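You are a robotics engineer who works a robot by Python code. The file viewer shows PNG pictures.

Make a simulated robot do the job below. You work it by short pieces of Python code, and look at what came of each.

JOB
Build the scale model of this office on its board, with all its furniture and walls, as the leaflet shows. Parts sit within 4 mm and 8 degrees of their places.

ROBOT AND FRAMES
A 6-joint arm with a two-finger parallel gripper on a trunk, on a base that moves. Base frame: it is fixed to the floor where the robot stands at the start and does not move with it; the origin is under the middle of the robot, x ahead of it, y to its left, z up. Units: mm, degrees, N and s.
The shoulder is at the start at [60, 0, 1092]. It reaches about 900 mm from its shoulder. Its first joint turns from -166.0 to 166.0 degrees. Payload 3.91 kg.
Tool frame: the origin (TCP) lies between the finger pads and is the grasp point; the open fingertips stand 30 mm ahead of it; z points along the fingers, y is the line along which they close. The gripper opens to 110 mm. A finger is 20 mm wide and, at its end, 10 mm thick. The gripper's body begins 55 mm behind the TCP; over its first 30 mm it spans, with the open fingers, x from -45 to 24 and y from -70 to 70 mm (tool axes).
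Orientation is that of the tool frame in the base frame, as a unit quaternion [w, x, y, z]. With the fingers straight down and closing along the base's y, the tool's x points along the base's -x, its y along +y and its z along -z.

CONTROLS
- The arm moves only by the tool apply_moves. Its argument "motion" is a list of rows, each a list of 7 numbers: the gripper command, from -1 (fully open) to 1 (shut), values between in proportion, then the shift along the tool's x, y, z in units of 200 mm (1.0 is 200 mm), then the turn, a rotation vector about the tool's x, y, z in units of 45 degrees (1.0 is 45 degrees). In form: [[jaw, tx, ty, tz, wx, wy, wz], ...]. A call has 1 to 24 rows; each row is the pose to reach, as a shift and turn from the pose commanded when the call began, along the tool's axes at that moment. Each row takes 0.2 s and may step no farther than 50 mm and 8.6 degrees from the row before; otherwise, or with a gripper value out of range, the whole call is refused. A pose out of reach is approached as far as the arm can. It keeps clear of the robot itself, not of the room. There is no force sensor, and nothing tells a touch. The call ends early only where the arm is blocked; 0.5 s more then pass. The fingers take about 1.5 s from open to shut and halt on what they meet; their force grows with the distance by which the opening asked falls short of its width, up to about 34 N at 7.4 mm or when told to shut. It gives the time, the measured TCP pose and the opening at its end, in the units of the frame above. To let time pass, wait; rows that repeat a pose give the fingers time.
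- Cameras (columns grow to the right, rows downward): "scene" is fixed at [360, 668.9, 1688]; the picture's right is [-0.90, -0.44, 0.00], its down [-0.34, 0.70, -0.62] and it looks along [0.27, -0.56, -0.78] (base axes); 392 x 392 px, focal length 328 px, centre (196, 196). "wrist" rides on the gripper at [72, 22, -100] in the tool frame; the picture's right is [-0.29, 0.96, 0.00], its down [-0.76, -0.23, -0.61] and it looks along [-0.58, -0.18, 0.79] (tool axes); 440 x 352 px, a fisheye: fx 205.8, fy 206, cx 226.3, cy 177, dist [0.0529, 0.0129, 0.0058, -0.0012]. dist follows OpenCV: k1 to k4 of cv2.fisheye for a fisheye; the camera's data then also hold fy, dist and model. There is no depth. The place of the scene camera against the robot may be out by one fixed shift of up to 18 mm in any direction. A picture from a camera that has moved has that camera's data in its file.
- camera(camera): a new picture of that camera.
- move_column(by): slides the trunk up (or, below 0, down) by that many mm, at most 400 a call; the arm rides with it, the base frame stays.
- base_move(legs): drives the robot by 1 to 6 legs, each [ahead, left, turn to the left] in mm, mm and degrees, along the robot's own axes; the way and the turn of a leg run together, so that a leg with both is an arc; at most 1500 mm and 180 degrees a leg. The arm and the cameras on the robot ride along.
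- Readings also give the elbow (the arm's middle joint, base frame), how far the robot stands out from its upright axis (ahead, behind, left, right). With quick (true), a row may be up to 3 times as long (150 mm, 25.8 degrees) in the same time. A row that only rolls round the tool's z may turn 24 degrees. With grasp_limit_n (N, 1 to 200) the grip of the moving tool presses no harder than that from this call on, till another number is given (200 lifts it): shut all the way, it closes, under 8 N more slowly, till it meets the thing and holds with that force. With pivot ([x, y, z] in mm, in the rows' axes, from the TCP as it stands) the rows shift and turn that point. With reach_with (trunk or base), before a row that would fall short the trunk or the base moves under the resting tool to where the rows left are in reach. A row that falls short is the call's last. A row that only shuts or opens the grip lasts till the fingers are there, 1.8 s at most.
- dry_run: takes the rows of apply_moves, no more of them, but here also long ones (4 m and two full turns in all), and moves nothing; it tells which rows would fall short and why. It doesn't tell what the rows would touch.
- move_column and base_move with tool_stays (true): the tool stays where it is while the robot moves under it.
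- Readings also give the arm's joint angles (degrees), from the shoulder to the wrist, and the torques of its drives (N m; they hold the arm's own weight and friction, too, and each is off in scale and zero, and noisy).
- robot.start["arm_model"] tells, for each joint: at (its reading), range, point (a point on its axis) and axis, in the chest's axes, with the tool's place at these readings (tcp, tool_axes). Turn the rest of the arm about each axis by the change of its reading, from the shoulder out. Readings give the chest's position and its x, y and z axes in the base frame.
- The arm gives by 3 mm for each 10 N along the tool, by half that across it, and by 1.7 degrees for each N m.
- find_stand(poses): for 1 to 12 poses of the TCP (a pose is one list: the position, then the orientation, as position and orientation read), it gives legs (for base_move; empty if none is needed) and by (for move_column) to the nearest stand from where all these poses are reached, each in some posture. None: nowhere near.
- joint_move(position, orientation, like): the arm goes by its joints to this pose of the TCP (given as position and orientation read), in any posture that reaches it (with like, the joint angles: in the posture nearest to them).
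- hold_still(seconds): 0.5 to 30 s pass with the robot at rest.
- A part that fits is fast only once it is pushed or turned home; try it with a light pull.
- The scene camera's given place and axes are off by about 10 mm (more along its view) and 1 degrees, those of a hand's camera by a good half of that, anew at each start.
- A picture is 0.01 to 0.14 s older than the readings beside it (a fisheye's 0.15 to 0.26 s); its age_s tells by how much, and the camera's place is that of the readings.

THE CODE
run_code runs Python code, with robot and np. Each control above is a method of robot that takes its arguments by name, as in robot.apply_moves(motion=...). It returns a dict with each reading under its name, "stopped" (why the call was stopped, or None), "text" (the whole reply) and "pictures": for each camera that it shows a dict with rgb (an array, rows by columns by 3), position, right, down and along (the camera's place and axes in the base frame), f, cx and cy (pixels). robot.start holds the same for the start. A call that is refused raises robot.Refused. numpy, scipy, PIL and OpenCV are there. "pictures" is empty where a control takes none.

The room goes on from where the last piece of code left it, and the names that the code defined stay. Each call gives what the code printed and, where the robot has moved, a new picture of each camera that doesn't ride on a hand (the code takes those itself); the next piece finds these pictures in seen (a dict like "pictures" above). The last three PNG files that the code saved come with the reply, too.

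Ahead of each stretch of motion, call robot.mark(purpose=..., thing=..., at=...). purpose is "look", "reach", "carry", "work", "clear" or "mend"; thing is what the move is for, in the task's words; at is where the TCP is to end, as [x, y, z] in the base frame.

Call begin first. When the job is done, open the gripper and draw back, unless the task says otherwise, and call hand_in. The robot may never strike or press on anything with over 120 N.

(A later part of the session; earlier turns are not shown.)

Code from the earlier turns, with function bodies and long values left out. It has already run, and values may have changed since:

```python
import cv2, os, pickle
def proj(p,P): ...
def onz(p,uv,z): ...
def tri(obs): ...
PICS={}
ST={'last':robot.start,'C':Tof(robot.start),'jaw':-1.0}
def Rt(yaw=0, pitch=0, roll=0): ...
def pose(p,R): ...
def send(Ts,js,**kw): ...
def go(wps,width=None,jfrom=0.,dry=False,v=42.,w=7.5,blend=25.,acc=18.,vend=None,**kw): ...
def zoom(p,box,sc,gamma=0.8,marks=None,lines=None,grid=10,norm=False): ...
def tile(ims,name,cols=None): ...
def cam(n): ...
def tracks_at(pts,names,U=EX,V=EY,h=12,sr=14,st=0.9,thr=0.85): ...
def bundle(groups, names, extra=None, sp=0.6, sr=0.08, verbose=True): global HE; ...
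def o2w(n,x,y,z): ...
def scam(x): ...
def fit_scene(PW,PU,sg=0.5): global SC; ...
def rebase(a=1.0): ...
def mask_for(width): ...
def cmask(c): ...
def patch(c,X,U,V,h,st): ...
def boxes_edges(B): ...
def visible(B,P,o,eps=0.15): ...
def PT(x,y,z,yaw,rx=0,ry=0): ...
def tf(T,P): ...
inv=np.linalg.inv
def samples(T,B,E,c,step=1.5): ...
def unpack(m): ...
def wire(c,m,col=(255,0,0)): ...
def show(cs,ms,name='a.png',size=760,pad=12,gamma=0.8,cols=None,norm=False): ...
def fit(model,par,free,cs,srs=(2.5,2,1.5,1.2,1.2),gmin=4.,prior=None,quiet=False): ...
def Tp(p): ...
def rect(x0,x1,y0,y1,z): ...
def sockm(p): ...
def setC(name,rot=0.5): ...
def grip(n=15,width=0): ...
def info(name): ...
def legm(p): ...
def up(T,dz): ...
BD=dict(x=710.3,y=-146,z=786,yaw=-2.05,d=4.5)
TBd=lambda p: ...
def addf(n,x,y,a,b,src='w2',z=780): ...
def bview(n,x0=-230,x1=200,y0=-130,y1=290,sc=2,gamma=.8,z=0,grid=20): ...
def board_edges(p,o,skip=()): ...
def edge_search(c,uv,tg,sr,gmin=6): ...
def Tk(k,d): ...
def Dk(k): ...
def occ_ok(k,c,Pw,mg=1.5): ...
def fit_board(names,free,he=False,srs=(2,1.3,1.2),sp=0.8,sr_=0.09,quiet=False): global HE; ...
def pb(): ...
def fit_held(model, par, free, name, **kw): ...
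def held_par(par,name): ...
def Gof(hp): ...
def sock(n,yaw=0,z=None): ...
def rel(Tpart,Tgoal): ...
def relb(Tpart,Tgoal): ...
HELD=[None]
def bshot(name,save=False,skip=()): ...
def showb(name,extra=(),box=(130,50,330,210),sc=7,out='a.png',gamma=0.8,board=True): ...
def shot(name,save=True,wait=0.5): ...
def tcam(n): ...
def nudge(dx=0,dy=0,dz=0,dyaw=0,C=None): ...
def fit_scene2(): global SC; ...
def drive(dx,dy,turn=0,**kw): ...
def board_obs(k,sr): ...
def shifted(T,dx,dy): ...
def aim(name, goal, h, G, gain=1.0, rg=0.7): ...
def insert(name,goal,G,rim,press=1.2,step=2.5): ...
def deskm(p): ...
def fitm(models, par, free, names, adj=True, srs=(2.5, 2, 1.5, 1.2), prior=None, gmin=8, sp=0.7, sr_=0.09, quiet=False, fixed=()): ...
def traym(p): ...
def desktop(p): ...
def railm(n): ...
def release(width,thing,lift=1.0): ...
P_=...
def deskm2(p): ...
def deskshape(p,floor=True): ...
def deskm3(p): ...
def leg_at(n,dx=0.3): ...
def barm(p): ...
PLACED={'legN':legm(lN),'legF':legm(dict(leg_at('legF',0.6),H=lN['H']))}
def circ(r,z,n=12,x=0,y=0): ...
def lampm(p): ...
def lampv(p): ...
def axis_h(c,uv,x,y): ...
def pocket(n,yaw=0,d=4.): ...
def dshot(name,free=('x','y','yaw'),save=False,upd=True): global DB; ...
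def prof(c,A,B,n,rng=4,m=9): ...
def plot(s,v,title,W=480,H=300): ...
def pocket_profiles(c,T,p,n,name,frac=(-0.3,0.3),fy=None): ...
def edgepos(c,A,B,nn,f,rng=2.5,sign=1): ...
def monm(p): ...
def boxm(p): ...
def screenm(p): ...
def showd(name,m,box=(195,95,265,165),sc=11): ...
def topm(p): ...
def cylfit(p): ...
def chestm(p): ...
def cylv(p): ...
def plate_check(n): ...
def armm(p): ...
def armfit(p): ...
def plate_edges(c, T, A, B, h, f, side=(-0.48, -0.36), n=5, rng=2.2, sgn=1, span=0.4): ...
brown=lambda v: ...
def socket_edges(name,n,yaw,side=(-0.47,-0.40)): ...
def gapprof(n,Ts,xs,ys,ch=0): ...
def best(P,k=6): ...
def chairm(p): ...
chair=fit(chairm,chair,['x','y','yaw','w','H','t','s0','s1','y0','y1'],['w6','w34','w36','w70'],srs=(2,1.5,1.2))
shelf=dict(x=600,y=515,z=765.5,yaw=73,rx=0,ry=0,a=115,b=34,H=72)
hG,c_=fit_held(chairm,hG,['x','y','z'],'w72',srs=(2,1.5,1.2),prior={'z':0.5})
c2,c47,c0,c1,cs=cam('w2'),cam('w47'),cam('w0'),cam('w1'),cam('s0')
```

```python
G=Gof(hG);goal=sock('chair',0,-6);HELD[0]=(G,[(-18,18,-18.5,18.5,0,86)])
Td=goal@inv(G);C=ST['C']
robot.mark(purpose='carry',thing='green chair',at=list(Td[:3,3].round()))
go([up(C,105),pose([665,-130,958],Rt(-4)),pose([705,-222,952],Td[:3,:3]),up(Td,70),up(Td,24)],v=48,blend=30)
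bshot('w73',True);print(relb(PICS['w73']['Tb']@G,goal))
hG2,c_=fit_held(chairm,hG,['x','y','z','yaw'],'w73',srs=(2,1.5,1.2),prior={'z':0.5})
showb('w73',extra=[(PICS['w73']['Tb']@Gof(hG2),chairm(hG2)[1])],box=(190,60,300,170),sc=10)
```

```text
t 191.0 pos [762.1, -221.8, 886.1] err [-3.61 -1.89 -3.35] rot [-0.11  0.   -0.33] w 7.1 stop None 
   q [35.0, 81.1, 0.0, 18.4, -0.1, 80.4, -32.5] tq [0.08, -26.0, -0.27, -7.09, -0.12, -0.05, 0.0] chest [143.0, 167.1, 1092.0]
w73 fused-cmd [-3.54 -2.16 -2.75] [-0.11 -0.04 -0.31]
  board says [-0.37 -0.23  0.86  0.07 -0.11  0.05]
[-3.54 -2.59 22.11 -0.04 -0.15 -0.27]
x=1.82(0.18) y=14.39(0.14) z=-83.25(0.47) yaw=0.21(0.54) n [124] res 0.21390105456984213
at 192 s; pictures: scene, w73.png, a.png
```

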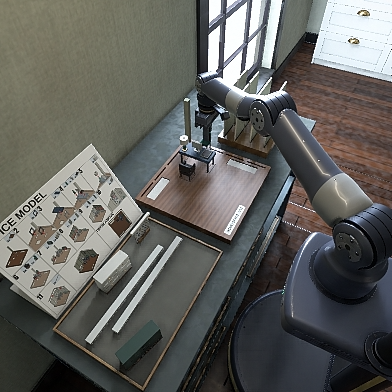

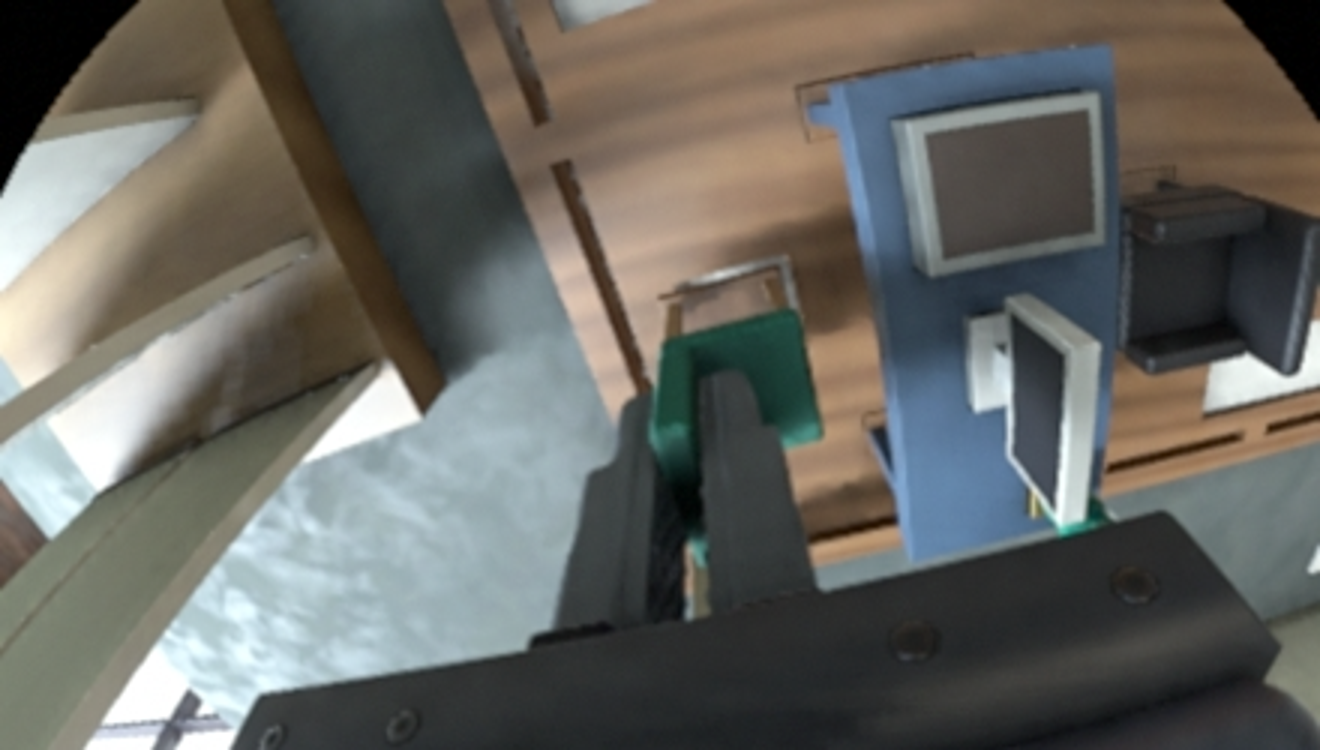

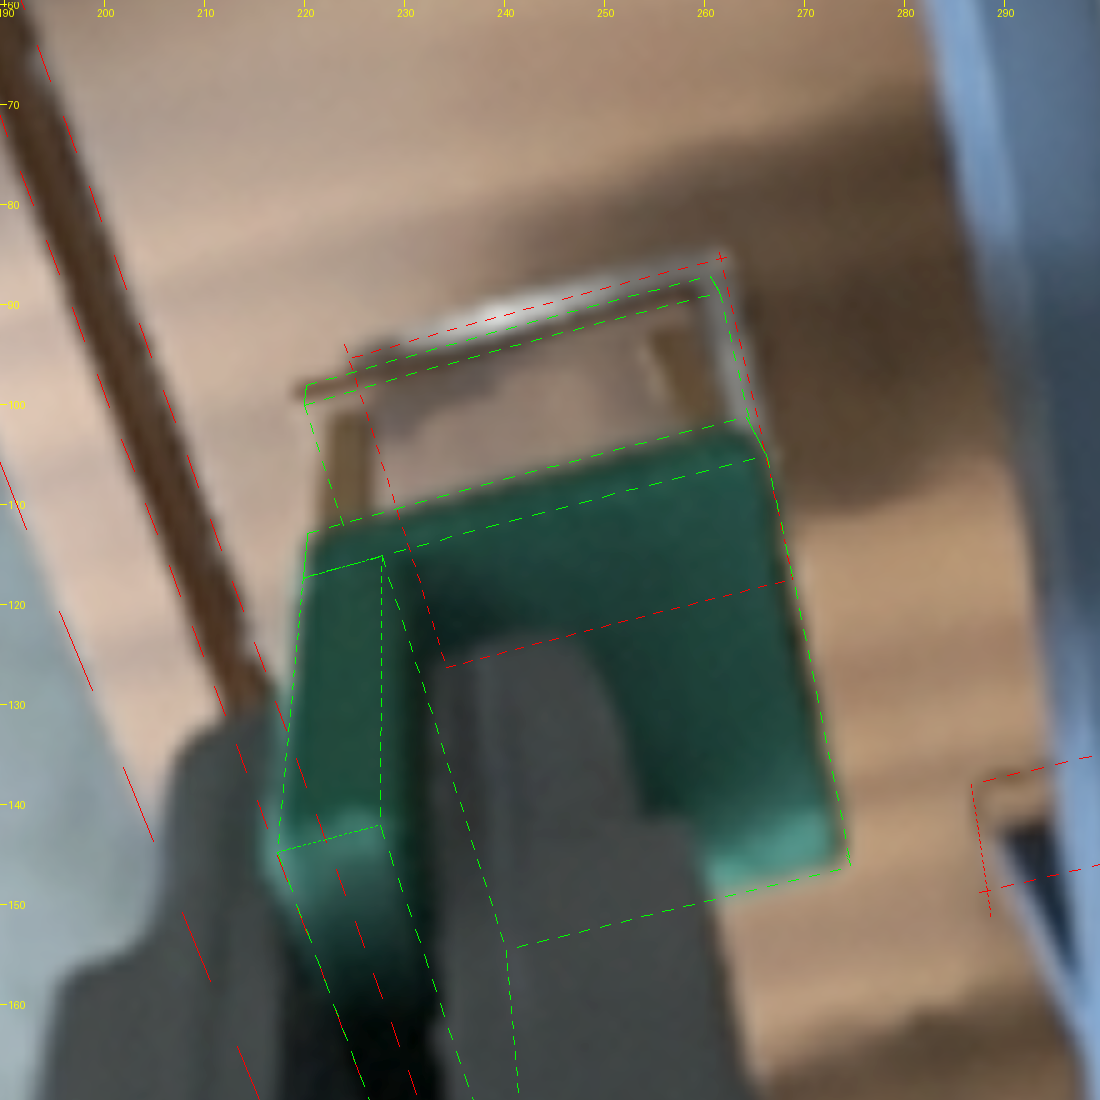

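```python
def line(n,T,p0,p1,step=0.5,ch=None,wid=None):
    c=cam(n) if isinstance(n,str) else n
    p0,p1=np.array(p0,float),np.array(p1,float);L=np.linalg.norm(p1-p0);s=np.arange(0,L+1e-6,step);P=p0+(p1-p0)*(s/L)[:,None];g=0
    offs=[np.zeros(3)] if wid is None else [np.array(wid)*k for k in np.linspace(-1,1,7)]
    for o in offs:
        uv=proj(c,tf(T,P+o)).astype(np.float32);g=g+cv2.remap(c['rgb'].astype(np.float32),uv[:,0][None],uv[:,1][None],cv2.INTER_CUBIC)[0]/len(offs)
    ax=np.abs(p1-p0).argmax();v=g.mean(1) if ch is None else ch(g)
    print(' '.join('%.1f:%d'%(a,b) for a,b in zip(P[:,ax],v)));return P[:,ax],g
Tc=PICS['w73']['Tb']@Gof(hG);a2=17.85
line('w73',Tc,(-a2,-23,3),(-a2,-15,3));line('w73',Tc,(-a2,14,3),(-a2,21,3))
print('near');line('w73',Tc,(-22,-17,6),(-14,-17,6));line('w73',Tc,(-22,3,6),(-14,3,6),wid=(0,4,0));line('w73',Tc,(-22,12,6),(-14,12,6),wid=(0,2,0))
print('socket');Ts_=sock('chair',0,0)
line('w73',Ts_,(-23,-3,0),(-16,-3,0),wid=(0,3,0));line('w73',Ts_,(-23,12,0),(-16,12,0),wid=(0,3,0));line('w73',Ts_,(-12,15,0),(-12,23,0),wid=(3,0,0))
print(BD['chair_a'],BD['chair_b'])
```

```text
-23.0:148 -22.5:147 -22.0:146 -21.5:147 -21.0:147 -20.5:144 -20.0:132 -19.5:113 -19.0:94 -18.5:81 -18.0:76 -17.5:75 -17.0:73 -16.5:73 -16.0:73 -15.5:74 -15.0:74
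14.0:48 14.5:48 15.0:44 15.5:42 16.0:44 16.5:54 17.0:66 17.5:76 18.0:79 18.5:78 19.0:73 19.5:68 20.0:61 20.5:54 21.0:49
near
-22.0:155 -21.5:156 -21.0:153 -20.5:148 -20.0:128 -19.5:95 -19.0:73 -18.5:78 -18.0:97 -17.5:118 -17.0:128 -16.5:119 -16.0:106 -15.5:95 -15.0:86 -14.5:79 -14.0:73
-22.0:119 -21.5:146 -21.0:168 -20.5:174 -20.0:157 -19.5:124 -19.0:86 -18.5:62 -18.0:60 -17.5:70 -17.0:79 -16.5:83 -16.0:86 -15.5:90 -15.0:94 -14.5:98 -14.0:100
-22.0:76 -21.5:85 -21.0:91 -20.5:91 -20.0:82 -19.5:67 -19.0:53 -18.5:52 -18.0:62 -17.5:73 -17.0:77 -16.5:76 -16.0:71 -15.5:66 -15.0:64 -14.5:66 -14.0:68
socket
-23.0:106 -22.5:104 -22.0:102 -21.5:101 -21.0:103 -20.5:113 -20.0:133 -19.5:158 -19.0:180 -18.5:191 -18.0:184 -17.5:158 -17.0:122 -16.5:85 -16.0:61
-23.0:63 -22.5:63 -22.0:62 -21.5:61 -21.0:63 -20.5:67 -20.0:72 -19.5:79 -19.0:86 -18.5:89 -18.0:86 -17.5:76 -17.0:63 -16.5:51 -16.0:49
15.0:58 15.5:64 16.0:74 16.5:85 17.0:90 17.5:89 18.0:82 18.5:72 19.0:60 19.5:49 20.0:42 20.5:40 21.0:41 21.5:43 22.0:45 22.5:45 23.0:46
36.788365484360845 37.7604837394419
at 192 s; pictures: none, as the robot has not moved
```

```python
hG.update(x=1.8,y=13.13,b=36.4,y0=-16.3,y1=16.6,t=7.1);G=Gof(hG)
T=aim('w73',shifted(goal,-1.1,0),8.0,G,0.85)
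m_=pose((T[:3,3]+ST['C'][:3,3])/2+[0,0,0],T[:3,:3]);m_[:2,3]=T[:2,3]
go([m_,T],v=10,blend=3)
bshot('w74');print(relb(PICS['w74']['Tb']@G,goal))
Ts_=sock('chair',0,0)
line('w74',Ts_,(-23,-3,0),(-14,-3,0),wid=(0,3,0));line('w74',Ts_,(-23,12,0),(-14,12,0),wid=(0,3,0));line('w74',Ts_,(-12,15,0),(-12,23,0),wid=(3,0,0))
showb('w74',extra=[(PICS['w74']['Tb']@G,chairm(hG)[1])],box=(205,75,285,135),sc=14)
```

```text
t 192.3 pos [765.4, -216.7, 873.6] err [-2.61 -0.06 -1.74] rot [-0.14  0.01  0.06] w 7.1 stop None 
   q [34.5, 82.8, 0.0, 17.3, -0.1, 79.9, -32.5] tq [0.27, -26.19, -0.24, -7.15, -0.05, -0.07, -0.02] chest [143.1, 167.1, 1092.0]
w74 fused-cmd [-1.13 -0.8  -1.99] [-0.09 -0.08  0.05]
  board says [-0.07 -0.78  0.16 -0.01 -0.01 -0.04]
[ 1.05  0.23  8.04 -0.08  0.01  0.19]
-23.0:128 -22.5:128 -22.0:128 -21.5:127 -21.0:126 -20.5:125 -20.0:124 -19.5:122 -19.0:119 -18.5:116 -18.0:113 -17.5:108 -17.0:99 -16.5:82 -16.0:62 -15.5:47 -15.0:45 -14.5:51 -14.0:59
-23.0:90 -22.5:88 -22.0:87 -21.5:86 -21.0:86 -20.5:86 -20.0:85 -19.5:82 -19.0:76 -18.5:69 -18.0:62 -17.5:58 -17.0:53 -16.5:46 -16.0:42 -15.5:45 -15.0:56 -14.5:69 -14.0:76
15.0:56 15.5:57 16.0:58 16.5:60 17.0:59 17.5:56 18.0:51 18.5:44 19.0:37 19.5:31 20.0:30 20.5:32 21.0:33 21.5:33 22.0:34 22.5:34 23.0:35
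at 193 s; pictures: scene, a.png
```

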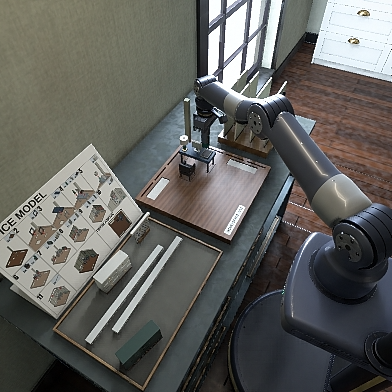

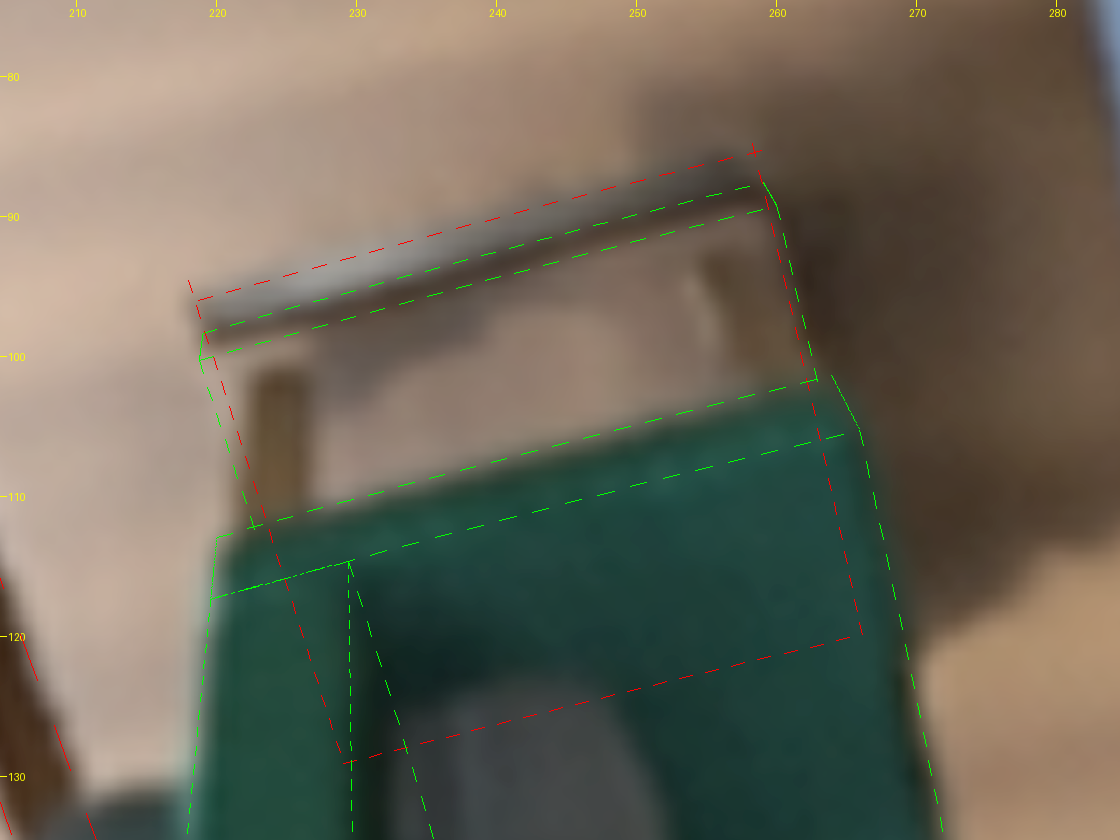

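```python
chroma=lambda g:(g[:,0]-g[:,2])
line('w74',Ts_,(-23,-8,0),(-14,-8,0),wid=(0,3,0),ch=chroma);line('w74',Ts_,(-23,2,0),(-14,2,0),wid=(0,3,0),ch=chroma);line('w74',Ts_,(-23,12,0),(-14,12,0),wid=(0,3,0),ch=chroma)
line('w74',Ts_,(-17.5,-23,0),(-17.5,-15,0));line('w74',Ts_,(-17.5,15,0),(-17.5,23,0))
Ts3=sock('chair',0,0)
line('w73',Ts_,(-23,-3,0),(-16,-3,0),wid=(0,3,0),ch=chroma);line('w73',Ts_,(-23,12,0),(-16,12,0),wid=(0,3,0),ch=chroma);line('w73',Ts_,(-12,15,0),(-12,23,0),wid=(3,0,0),ch=chroma);
```

```text
-23.0:42 -22.5:43 -22.0:43 -21.5:43 -21.0:42 -20.5:40 -20.0:36 -19.5:30 -19.0:22 -18.5:15 -18.0:9 -17.5:6 -17.0:6 -16.5:9 -16.0:13 -15.5:18 -15.0:21 -14.5:23 -14.0:24
-23.0:45 -22.5:46 -22.0:46 -21.5:46 -21.0:45 -20.5:43 -20.0:39 -19.5:33 -19.0:26 -18.5:19 -18.0:13 -17.5:10 -17.0:10 -16.5:12 -16.0:15 -15.5:18 -15.0:20 -14.5:21 -14.0:22
-23.0:39 -22.5:38 -22.0:38 -21.5:38 -21.0:37 -20.5:35 -20.0:33 -19.5:29 -19.0:23 -18.5:18 -18.0:14 -17.5:11 -17.0:11 -16.5:14 -16.0:17 -15.5:21 -15.0:25 -14.5:27 -14.0:29
-23.0:159 -22.5:157 -22.0:156 -21.5:155 -21.0:156 -20.5:156 -20.0:157 -19.5:149 -19.0:137 -18.5:118 -18.0:105 -17.5:99 -17.0:100 -16.5:102 -16.0:104 -15.5:106 -15.0:106
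15.0:48 15.5:45 16.0:44 16.5:45 17.0:48 17.5:51 18.0:55 18.5:56 19.0:55 19.5:55 20.0:53 20.5:52 21.0:51 21.5:50 22.0:49 22.5:49 23.0:50
-23.0:41 -22.5:41 -22.0:40 -21.5:38 -21.0:34 -20.5:28 -20.0:21 -19.5:13 -19.0:7 -18.5:3 -18.0:1 -17.5:2 -17.0:6 -16.5:10 -16.0:14
-23.0:30 -22.5:30 -22.0:30 -21.5:28 -21.0:26 -20.5:23 -20.0:19 -19.5:14 -19.0:10 -18.5:8 -18.0:8 -17.5:10 -17.0:13 -16.5:17 -16.0:21
15.0:17 15.5:13 16.0:8 16.5:5 17.0:4 17.5:4 18.0:7 18.5:11 19.0:15 19.5:19 20.0:22 20.5:24 21.0:25 21.5:26 22.0:27 22.5:28 23.0:28
at 193 s; pictures: none, as the robot has not moved
```

```python
send([nudge(-1.5,-0.1,-0.8,-0.1)],[ST['jaw']])
bshot('w75');print(relb(PICS['w75']['Tb']@G,goal))
line('w75',Ts_,(-23,-8,0),(-14,-8,0),wid=(0,3,0),ch=chroma);line('w75',Ts_,(-23,2,0),(-14,2,0),wid=(0,3,0),ch=chroma)
line('w75',Ts_,(-17.8,-23,0),(-17.8,-15,0))
showb('w75',extra=[(PICS['w75']['Tb']@G,chairm(hG)[1])],box=(205,75,285,135),sc=14)
```

```text
t 193.3 pos [765.1, -218.2, 872.3] err [-1.41 -1.51 -2.24] rot [-0.14 -0.1   0.16] w 7.1 stop None 
   q [34.6, 82.6, 0.0, 17.8, -0.1, 79.5, -32.6] tq [0.29, -26.22, -0.31, -7.13, -0.05, -0.06, -0.07] chest [143.0, 167.1, 1092.0]
w75 fused-cmd [-0.52 -2.07 -1.82] [-0.13 -0.11  0.1 ]
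  board says [-0.93  0.23  0.22  0.01  0.   -0.01]
[-0.67 -0.17  7.48 -0.09 -0.    0.18]
-23.0:41 -22.5:41 -22.0:41 -21.5:40 -21.0:38 -20.5:35 -20.0:32 -19.5:28 -19.0:26 -18.5:24 -18.0:24 -17.5:25 -17.0:25 -16.5:25 -16.0:24 -15.5:23 -15.0:22 -14.5:20 -14.0:20
-23.0:43 -22.5:41 -22.0:37 -21.5:33 -21.0:29 -20.5:25 -20.0:21 -19.5:18 -19.0:16 -18.5:16 -18.0:17 -17.5:19 -17.0:21 -16.5:22 -16.0:23 -15.5:24 -15.0:25 -14.5:27 -14.0:29
-23.0:153 -22.5:152 -22.0:151 -21.5:150 -21.0:152 -20.5:152 -20.0:151 -19.5:138 -19.0:117 -18.5:91 -18.0:74 -17.5:60 -17.0:55 -16.5:50 -16.0:50 -15.5:51 -15.0:55
at 194 s; pictures: scene, a.png
```

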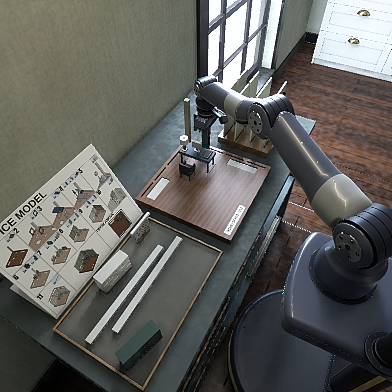

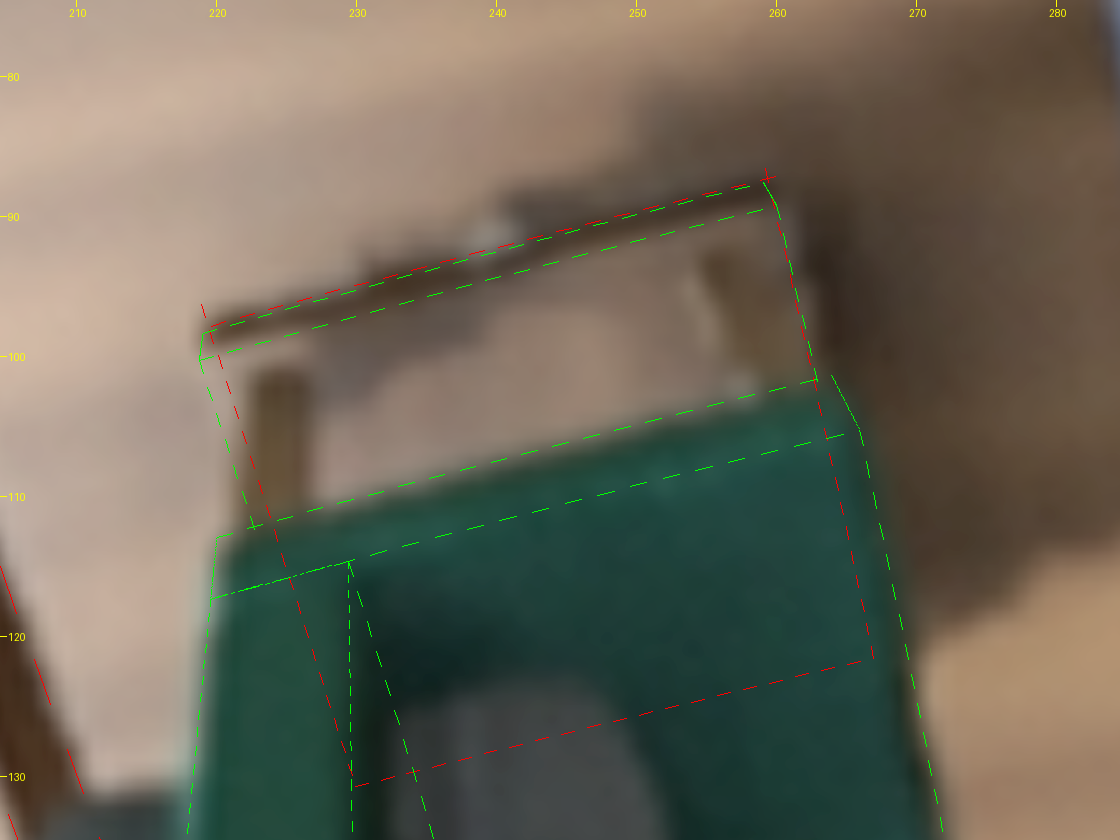

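```python
a=ST['C']
send([up(a,-2),up(a,-4),up(a,-6),up(a,-8.6)],[ST['jaw']]*4)
bshot('w76');print(relb(PICS['w76']['Tb']@G,goal))
showb('w76',extra=[(PICS['w76']['Tb']@G,chairm(hG)[1])],box=(205,75,285,135),sc=14)
```

```text
t 194.9 pos [764.4, -218.0, 865.0] err [-2.11 -1.31 -0.94] rot [-0.26  0.01  0.16] w 7.1 stop None 
   q [34.6, 83.1, 0.0, 18.2, 0.0, 78.7, -32.6] tq [0.65, -24.37, -0.32, -6.85, -0.23, 0.16, -0.07] chest [142.9, 167.2, 1092.0]
w76 fused-cmd [-1.7  -1.1  -0.82] [-0.07 -0.12  0.12]
  board says [ 0.37 -0.05  0.38  0.01 -0.03 -0.01]
[-0.51  0.62  0.04 -0.03 -0.05  0.2 ]
at 195 s; pictures: scene, a.png
```

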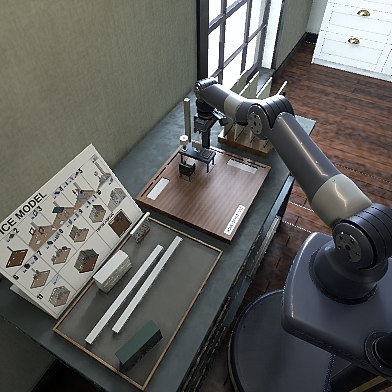

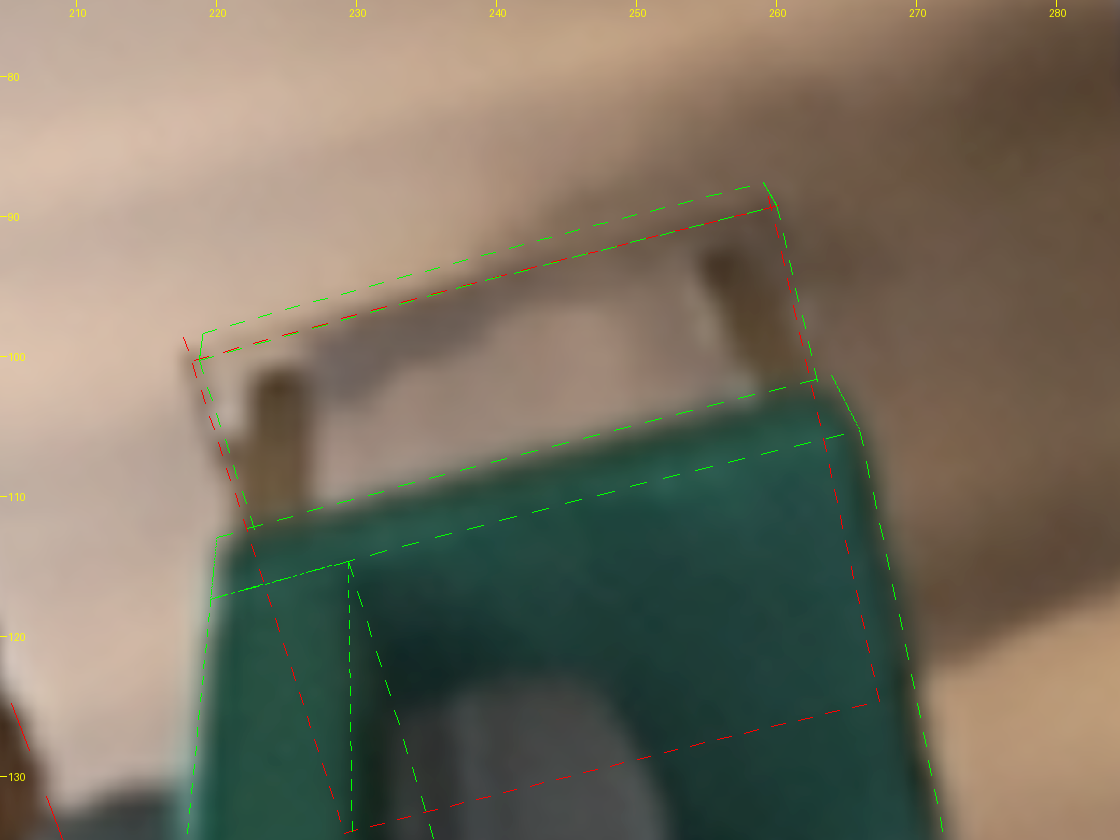

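```python
sc_=dict(seen['scene']);PICS['s3']=sc_
def around(n,P,r=70,size=520,gamma=0.6):
    c=cam(n) if isinstance(n,str) else n;uv=proj(c,np.array([P],float))[0];d=np.linalg.norm(c['position']-P);h=int(max(10,r*c['f']/d));u,v=uv.astype(int)
    return zoom(c,(u-h,v-h,u+h,v+h),size/(2*h),gamma)
P=np.array([600,521,805.])
ims=[around('s3',P,90)]
L=[]
for n in PICS:
    if n.startswith('w'):
        c=cam(n);uv=proj(c,P[None])[0];o=tf(inv(Tp(shelf)),c['position'])[0]
        if -20<uv[0]<460 and -20<uv[1]<300 and abs(o[1])>30: L.append((n,uv.round().tolist(),o.round().tolist()))
print(L)
ims+=[around(n,P,90) for n,_,_ in L[:8]]
tile(ims,'a.png',3)
```

```text
[('w44', [276.0, 268.0], [-274.0, -180.0, 201.0]), ('w45', [248.0, 299.0], [-304.0, -130.0, 153.0]), ('w46', [248.0, 299.0], [-304.0, -130.0, 153.0]), ('w50', [349.0, 286.0], [-347.0, -34.0, 146.0]), ('w51', [348.0, 295.0], [-347.0, -32.0, 133.0]), ('w56', [372.0, 263.0], [-232.0, -220.0, 157.0]), ('w57', [378.0, 274.0], [-232.0, -221.0, 139.0])]
at 195 s; pictures: a.png
```

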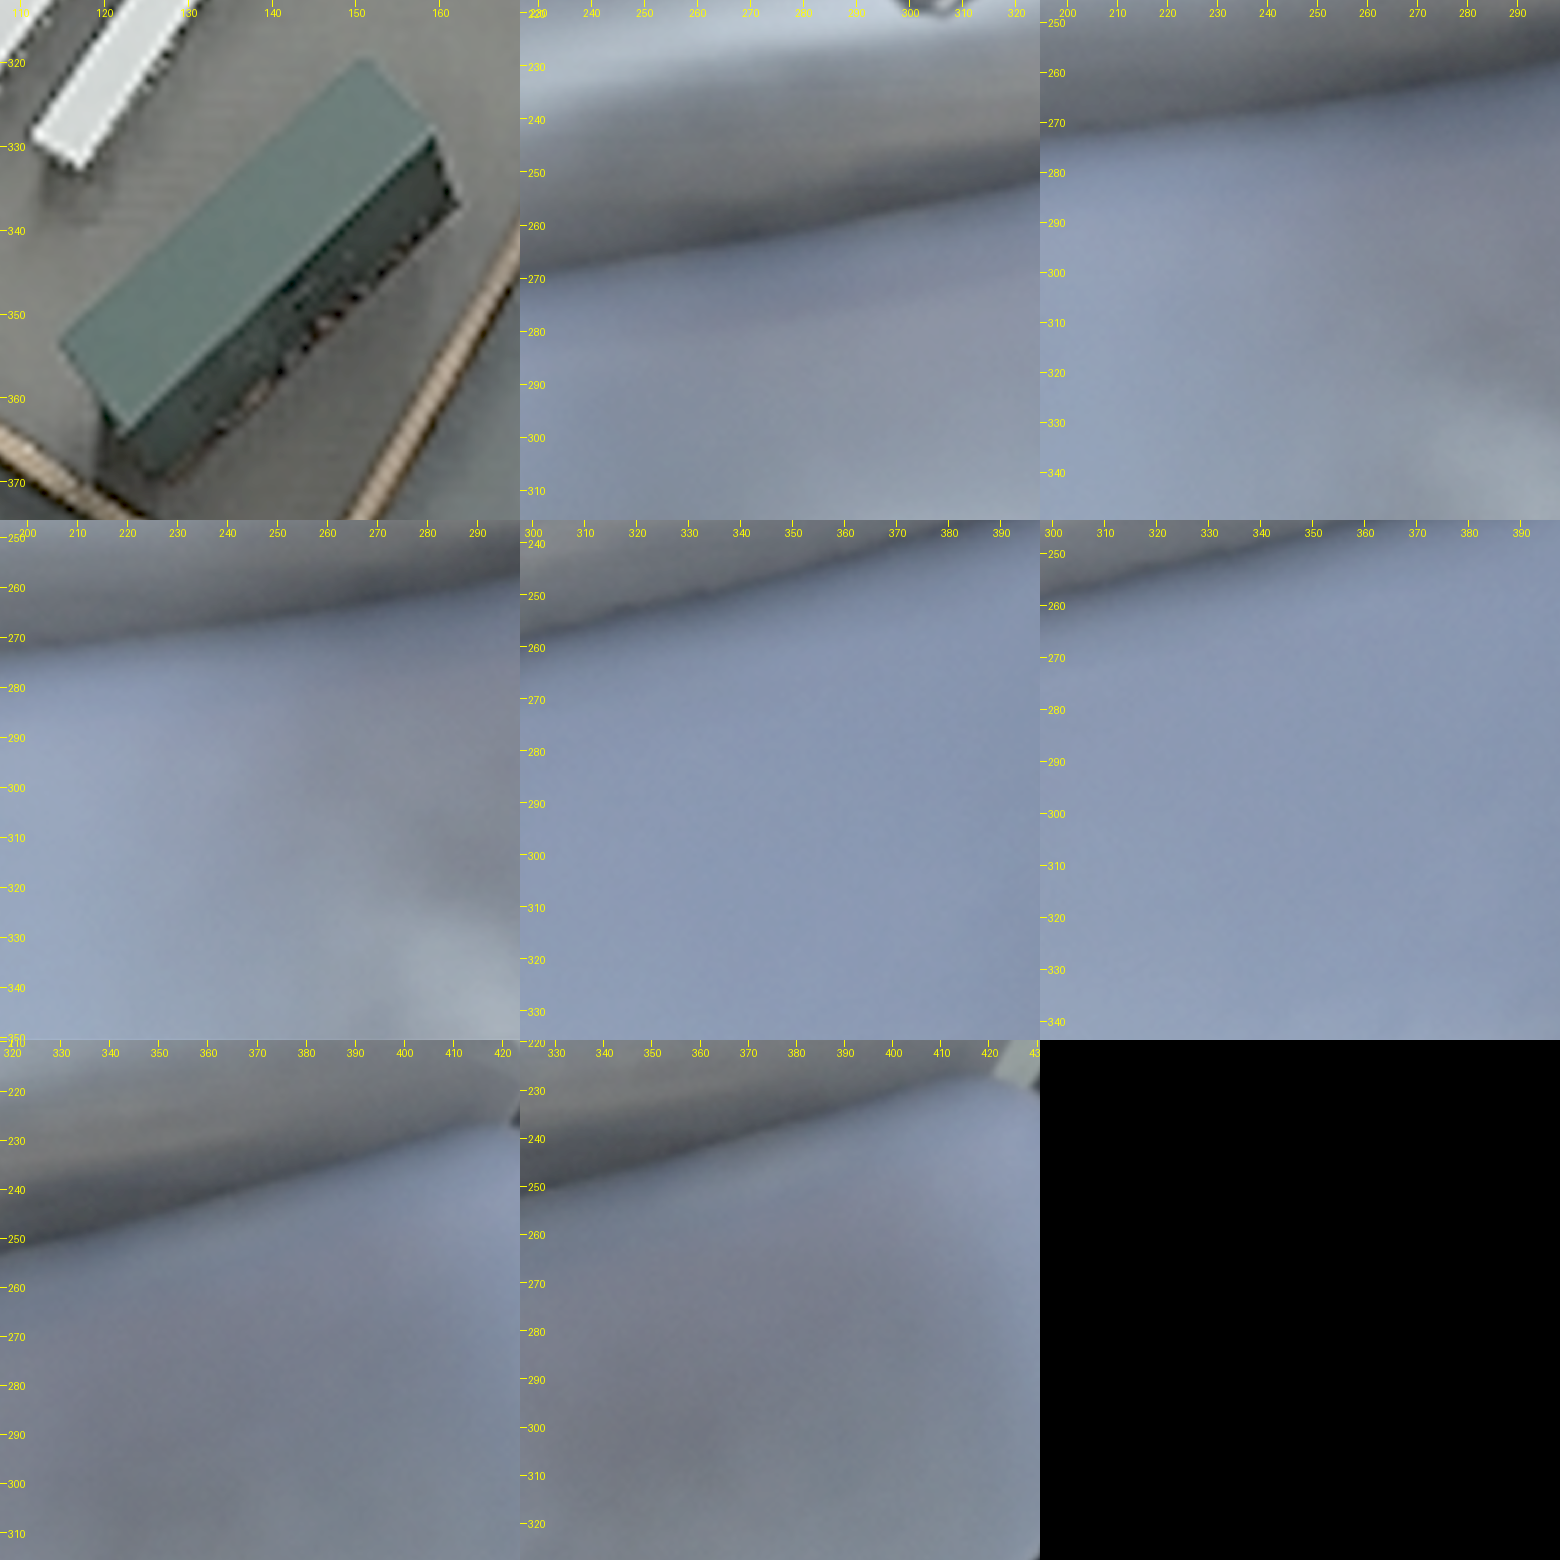

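```python
acc=0
for k in range(12): acc=acc+robot.camera(camera='scene')['pictures']['scene']['rgb'].astype(float)
sA=dict(PICS['s3']);sA['rgb']=(acc/12).round().astype(np.uint8)
im=dict(sA);im['rgb']=np.clip(sA['rgb'].astype(float)*4,0,255).astype(np.uint8)
tile([zoom(im,(108,312,170,374),12,1.0),zoom(sA,(0,140,140,320),5,1.0)],'a.png')
for P in ([880,450,850],[880,300,850],[900,200,880]):
    print(P);[print('  ',b) for b in best(P,6)]
```

```text
[880, 450, 850]
   (180, 'w5', [196.0, 93.0], [744.0, 496.0, 959.0])
   (223, 'w4', [419.0, 94.0], [725.0, 305.0, 918.0])
   (229, 'w63', [169.0, 215.0], [721.0, 529.0, 994.0])
[880, 300, 850]
   (169, 'w4', [259.0, 131.0], [725.0, 305.0, 918.0])
   (236, 'w20', [372.0, 196.0], [697.0, 230.0, 982.0])
   (243, 'w44', [32.0, 179.0], [692.0, 200.0, 967.0])
   (263, 'w5', [79.0, 145.0], [744.0, 496.0, 959.0])
   (726, 'w1', [399.0, 187.0], [414.0, -106.0, 1230.0])
[900, 200, 880]
   (208, 'w4', [168.0, 195.0], [725.0, 305.0, 918.0])
   (210, 'w3', [174.0, 75.0], [761.0, 267.0, 1023.0])
   (344, 'w5', [51.0, 190.0], [744.0, 496.0, 959.0])
   (673, 'w1', [376.0, 206.0], [414.0, -106.0, 1230.0])
at 195 s; pictures: a.png
```

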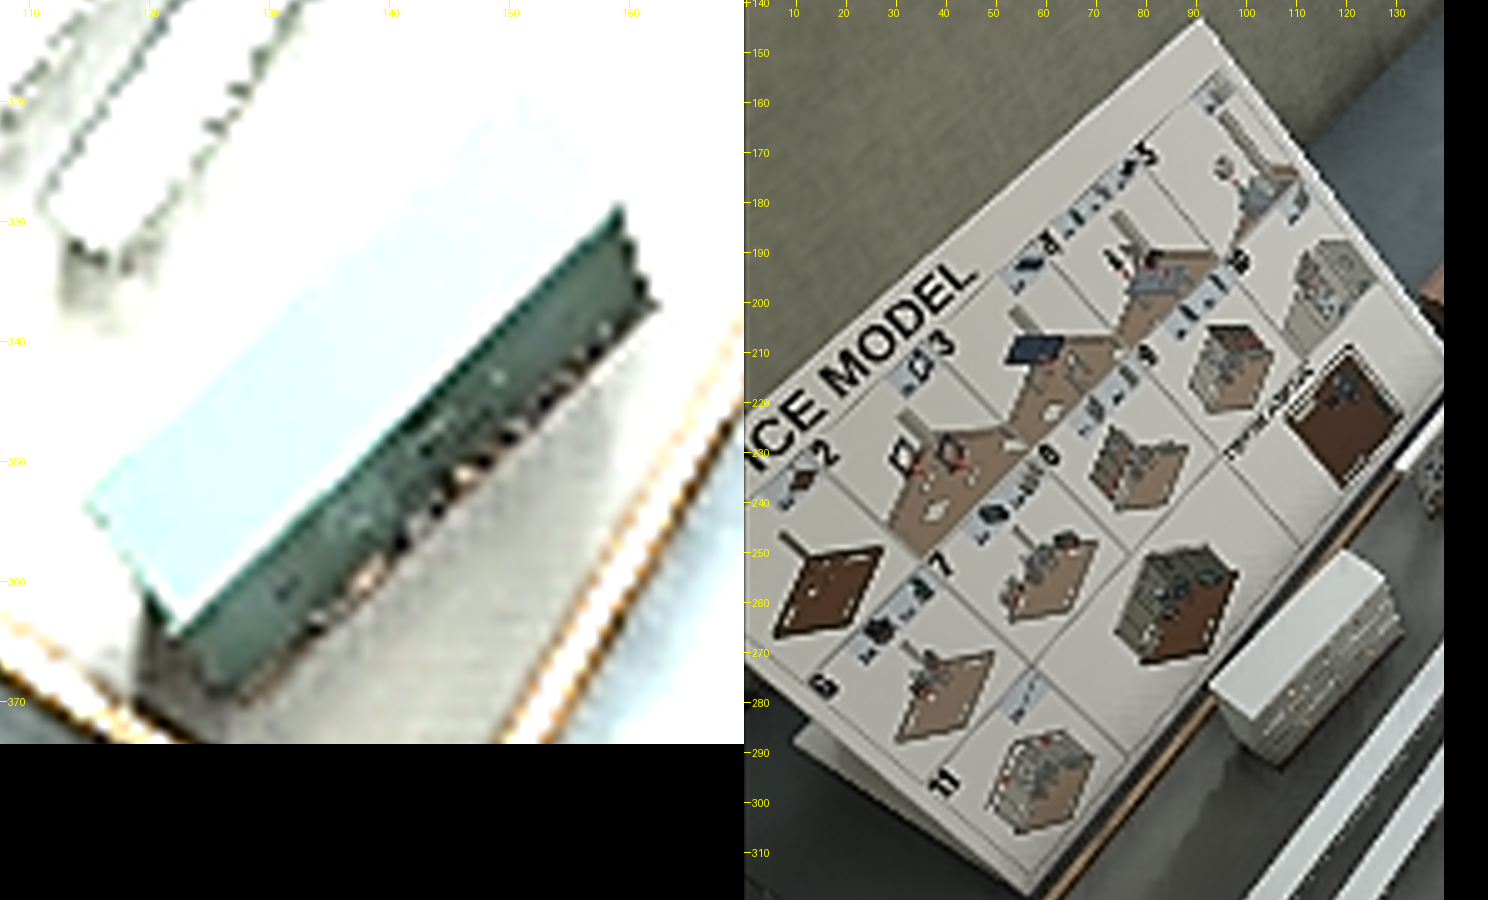

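```python
def shelfm(p):
    a,b,H=p['a'],p['b'],p['H']
    return Tp(p),[(-p['A']/2,p['A']/2,-p['B']/2,p['B']/2,0,6),(-p['a2']/2,p['a2']/2,p['y0'],p['y2'],6,H-3),(-a/2,a/2,p['y0'],p['y1'],H-3,H)]
shelf=dict(x=600.2,y=521.5,z=765.5,yaw=71.6,rx=0,ry=0,a=115,b=33,H=72.5,A=115.7,B=34.6,a2=112,y0=-16.5,y1=16.5,y2=15)
shelf=fit(shelfm,shelf,['x','y','yaw','a','H','y0','y1','y2','a2'],['w6','w7','w34','w70','w71'],srs=(3,2,1.5,1.2),prior={'y0':1,'y1':1})
show(['w7','w70','w71','w6'],shelfm(shelf),size=750,cols=2)
```

```text
x=600.95(0.06) y=520.85(0.04) yaw=71.54(0.05) a=115.31(0.08) H=73.73(0.12) y0=-15.64(0.09) y1=18.02(0.08) y2=16.54(0.27) a2=111.00(0.38) n [211, 151, 359, 396, 683] res 0.19014255548112827
at 195 s; pictures: a.png
```

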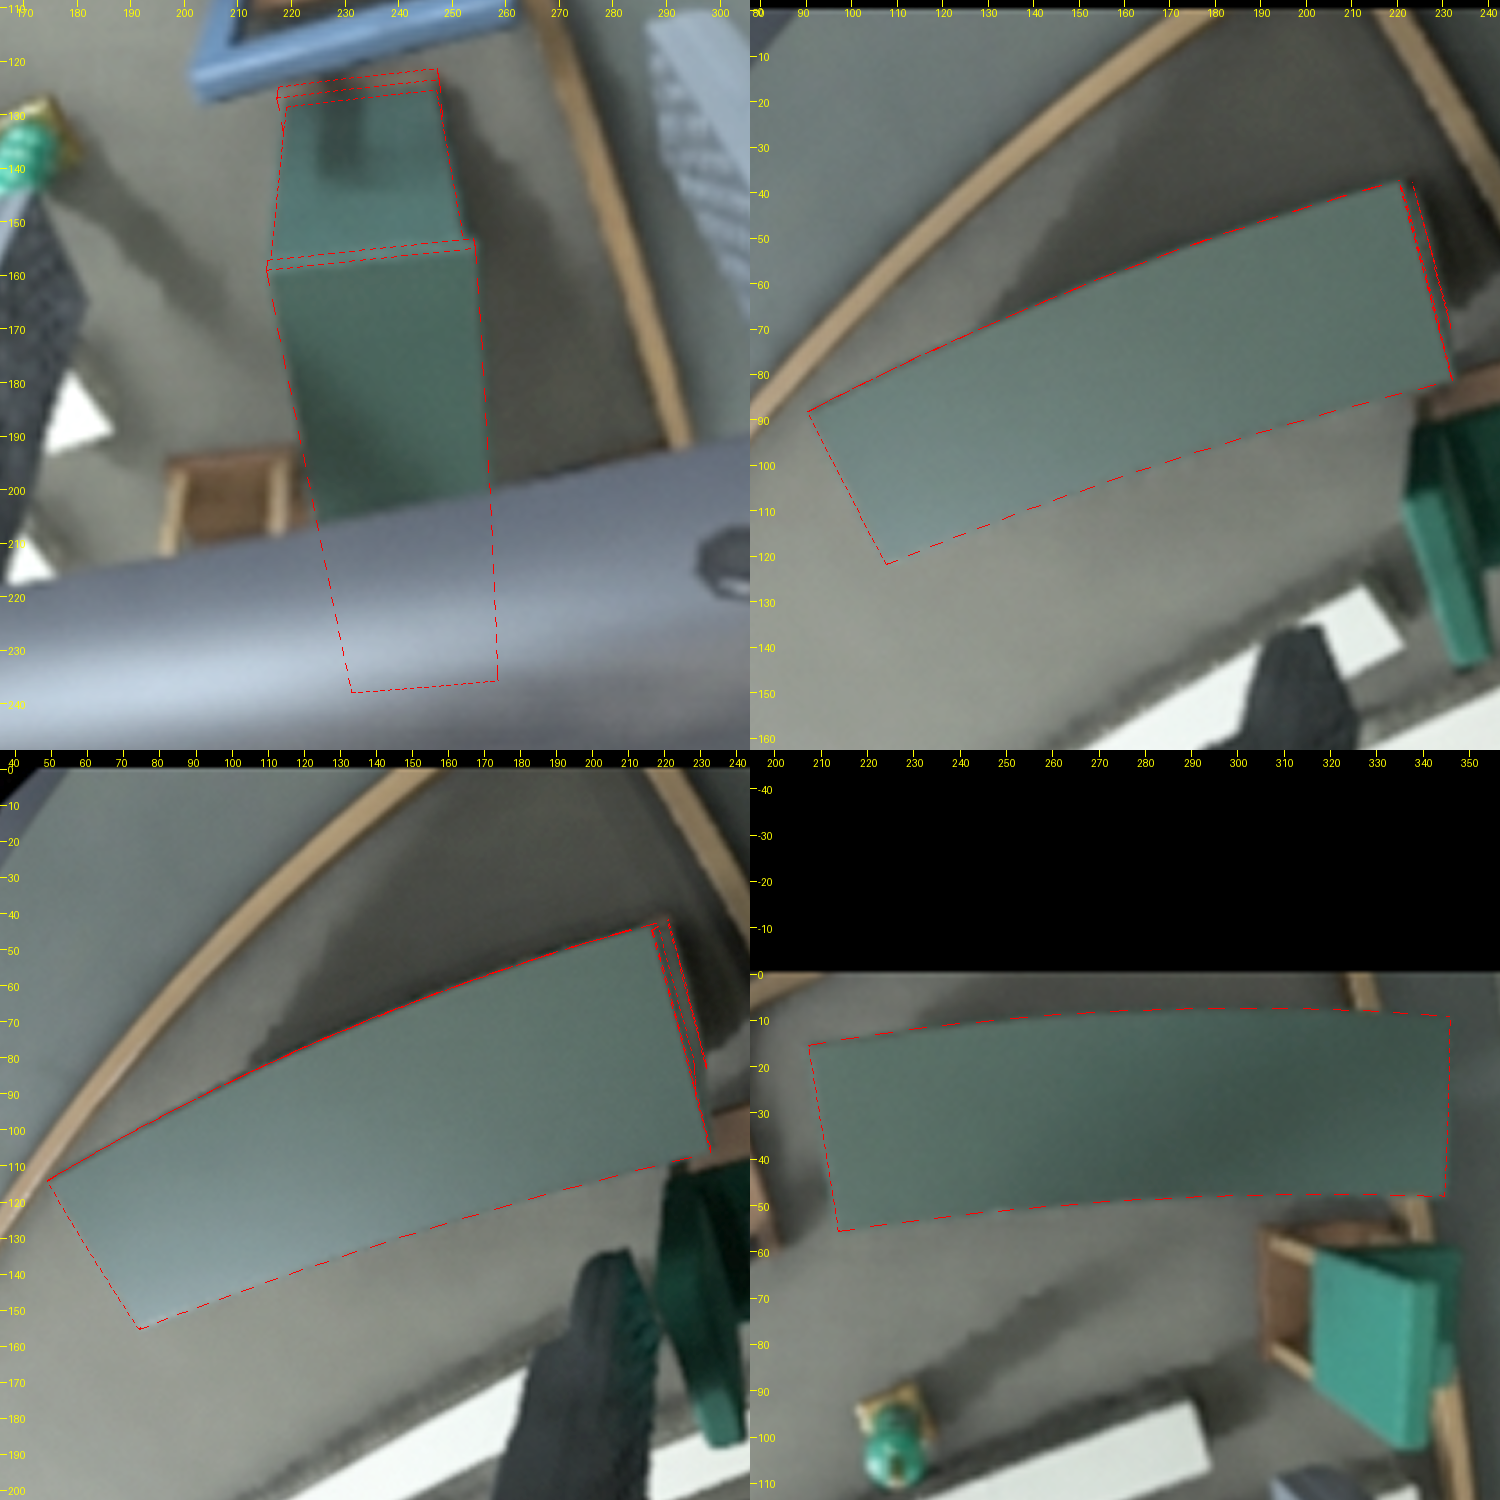

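```python
PLACED['chair']=(goal.copy(),chairm(hG)[1]);HELD[0]=None
release(22,'green chair')
Tsh=Tp(shelf);pg=tf(Tsh,(-13,(shelf['y0']+shelf['y1'])/2,shelf['H']+5))[0];Tg=pose(pg,Rt(shelf['yaw']))
robot.mark(purpose='reach',thing='green shelf',at=list(pg.round()))
C=ST['C']
go([up(C,60),pose(C[:3,3]+[-25,25,100],C[:3,:3]),pose([600,440,945],Rt(66)),up(Tg,48)],width=58,jfrom=0.25,v=48,blend=35)
shot('w77');info('w77')
_=fitm([traym,railm('r1'),railm('r2')],P_,[],['w77'])
sh2=fit(shelfm,shelf,['x','y','yaw'],['w77'],srs=(2.5,2,1.5,1.2))
show(['w77'],shelfm(sh2),size=1000,pad=10)
```

```text
t 195.9 pos [763.6, -217.0, 864.2] err [-2.91 -0.31 -2.74] rot [-0.14  0.13  0.16] w 22.1 stop None 
   q [34.6, 83.1, 0.0, 18.2, 0.0, 78.7, -32.6] tq [0.09, -25.82, -0.33, -7.24, -0.14, 0.07, -0.04] chest [143.0, 167.1, 1092.0]
t 200.9 pos [594.0, 512.9, 892.3] err [-1.71  4.01  0.07] rot [-0.03 -0.16 -0.09] w 58.0 stop None 
   q [-41.1, 53.9, 0.0, 74.7, -0.2, 51.2, -30.1] tq [0.33, -20.1, -0.28, -5.24, -0.03, -0.09, -0.08] chest [142.1, 169.9, 1092.0]
w77 fused-cmd [-1.68  4.33 -0.27] [-0.02 -0.19 -0.06]
 res 0.08
   w77 610 [ 0.69  0.55  0.06  0.03 -0.04  0.06]
x=601.12(0.06) y=522.04(0.11) yaw=71.56(0.10) n [552] res 0.24823004230332285
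at 201 s; pictures: scene, w77.png, a.png
```

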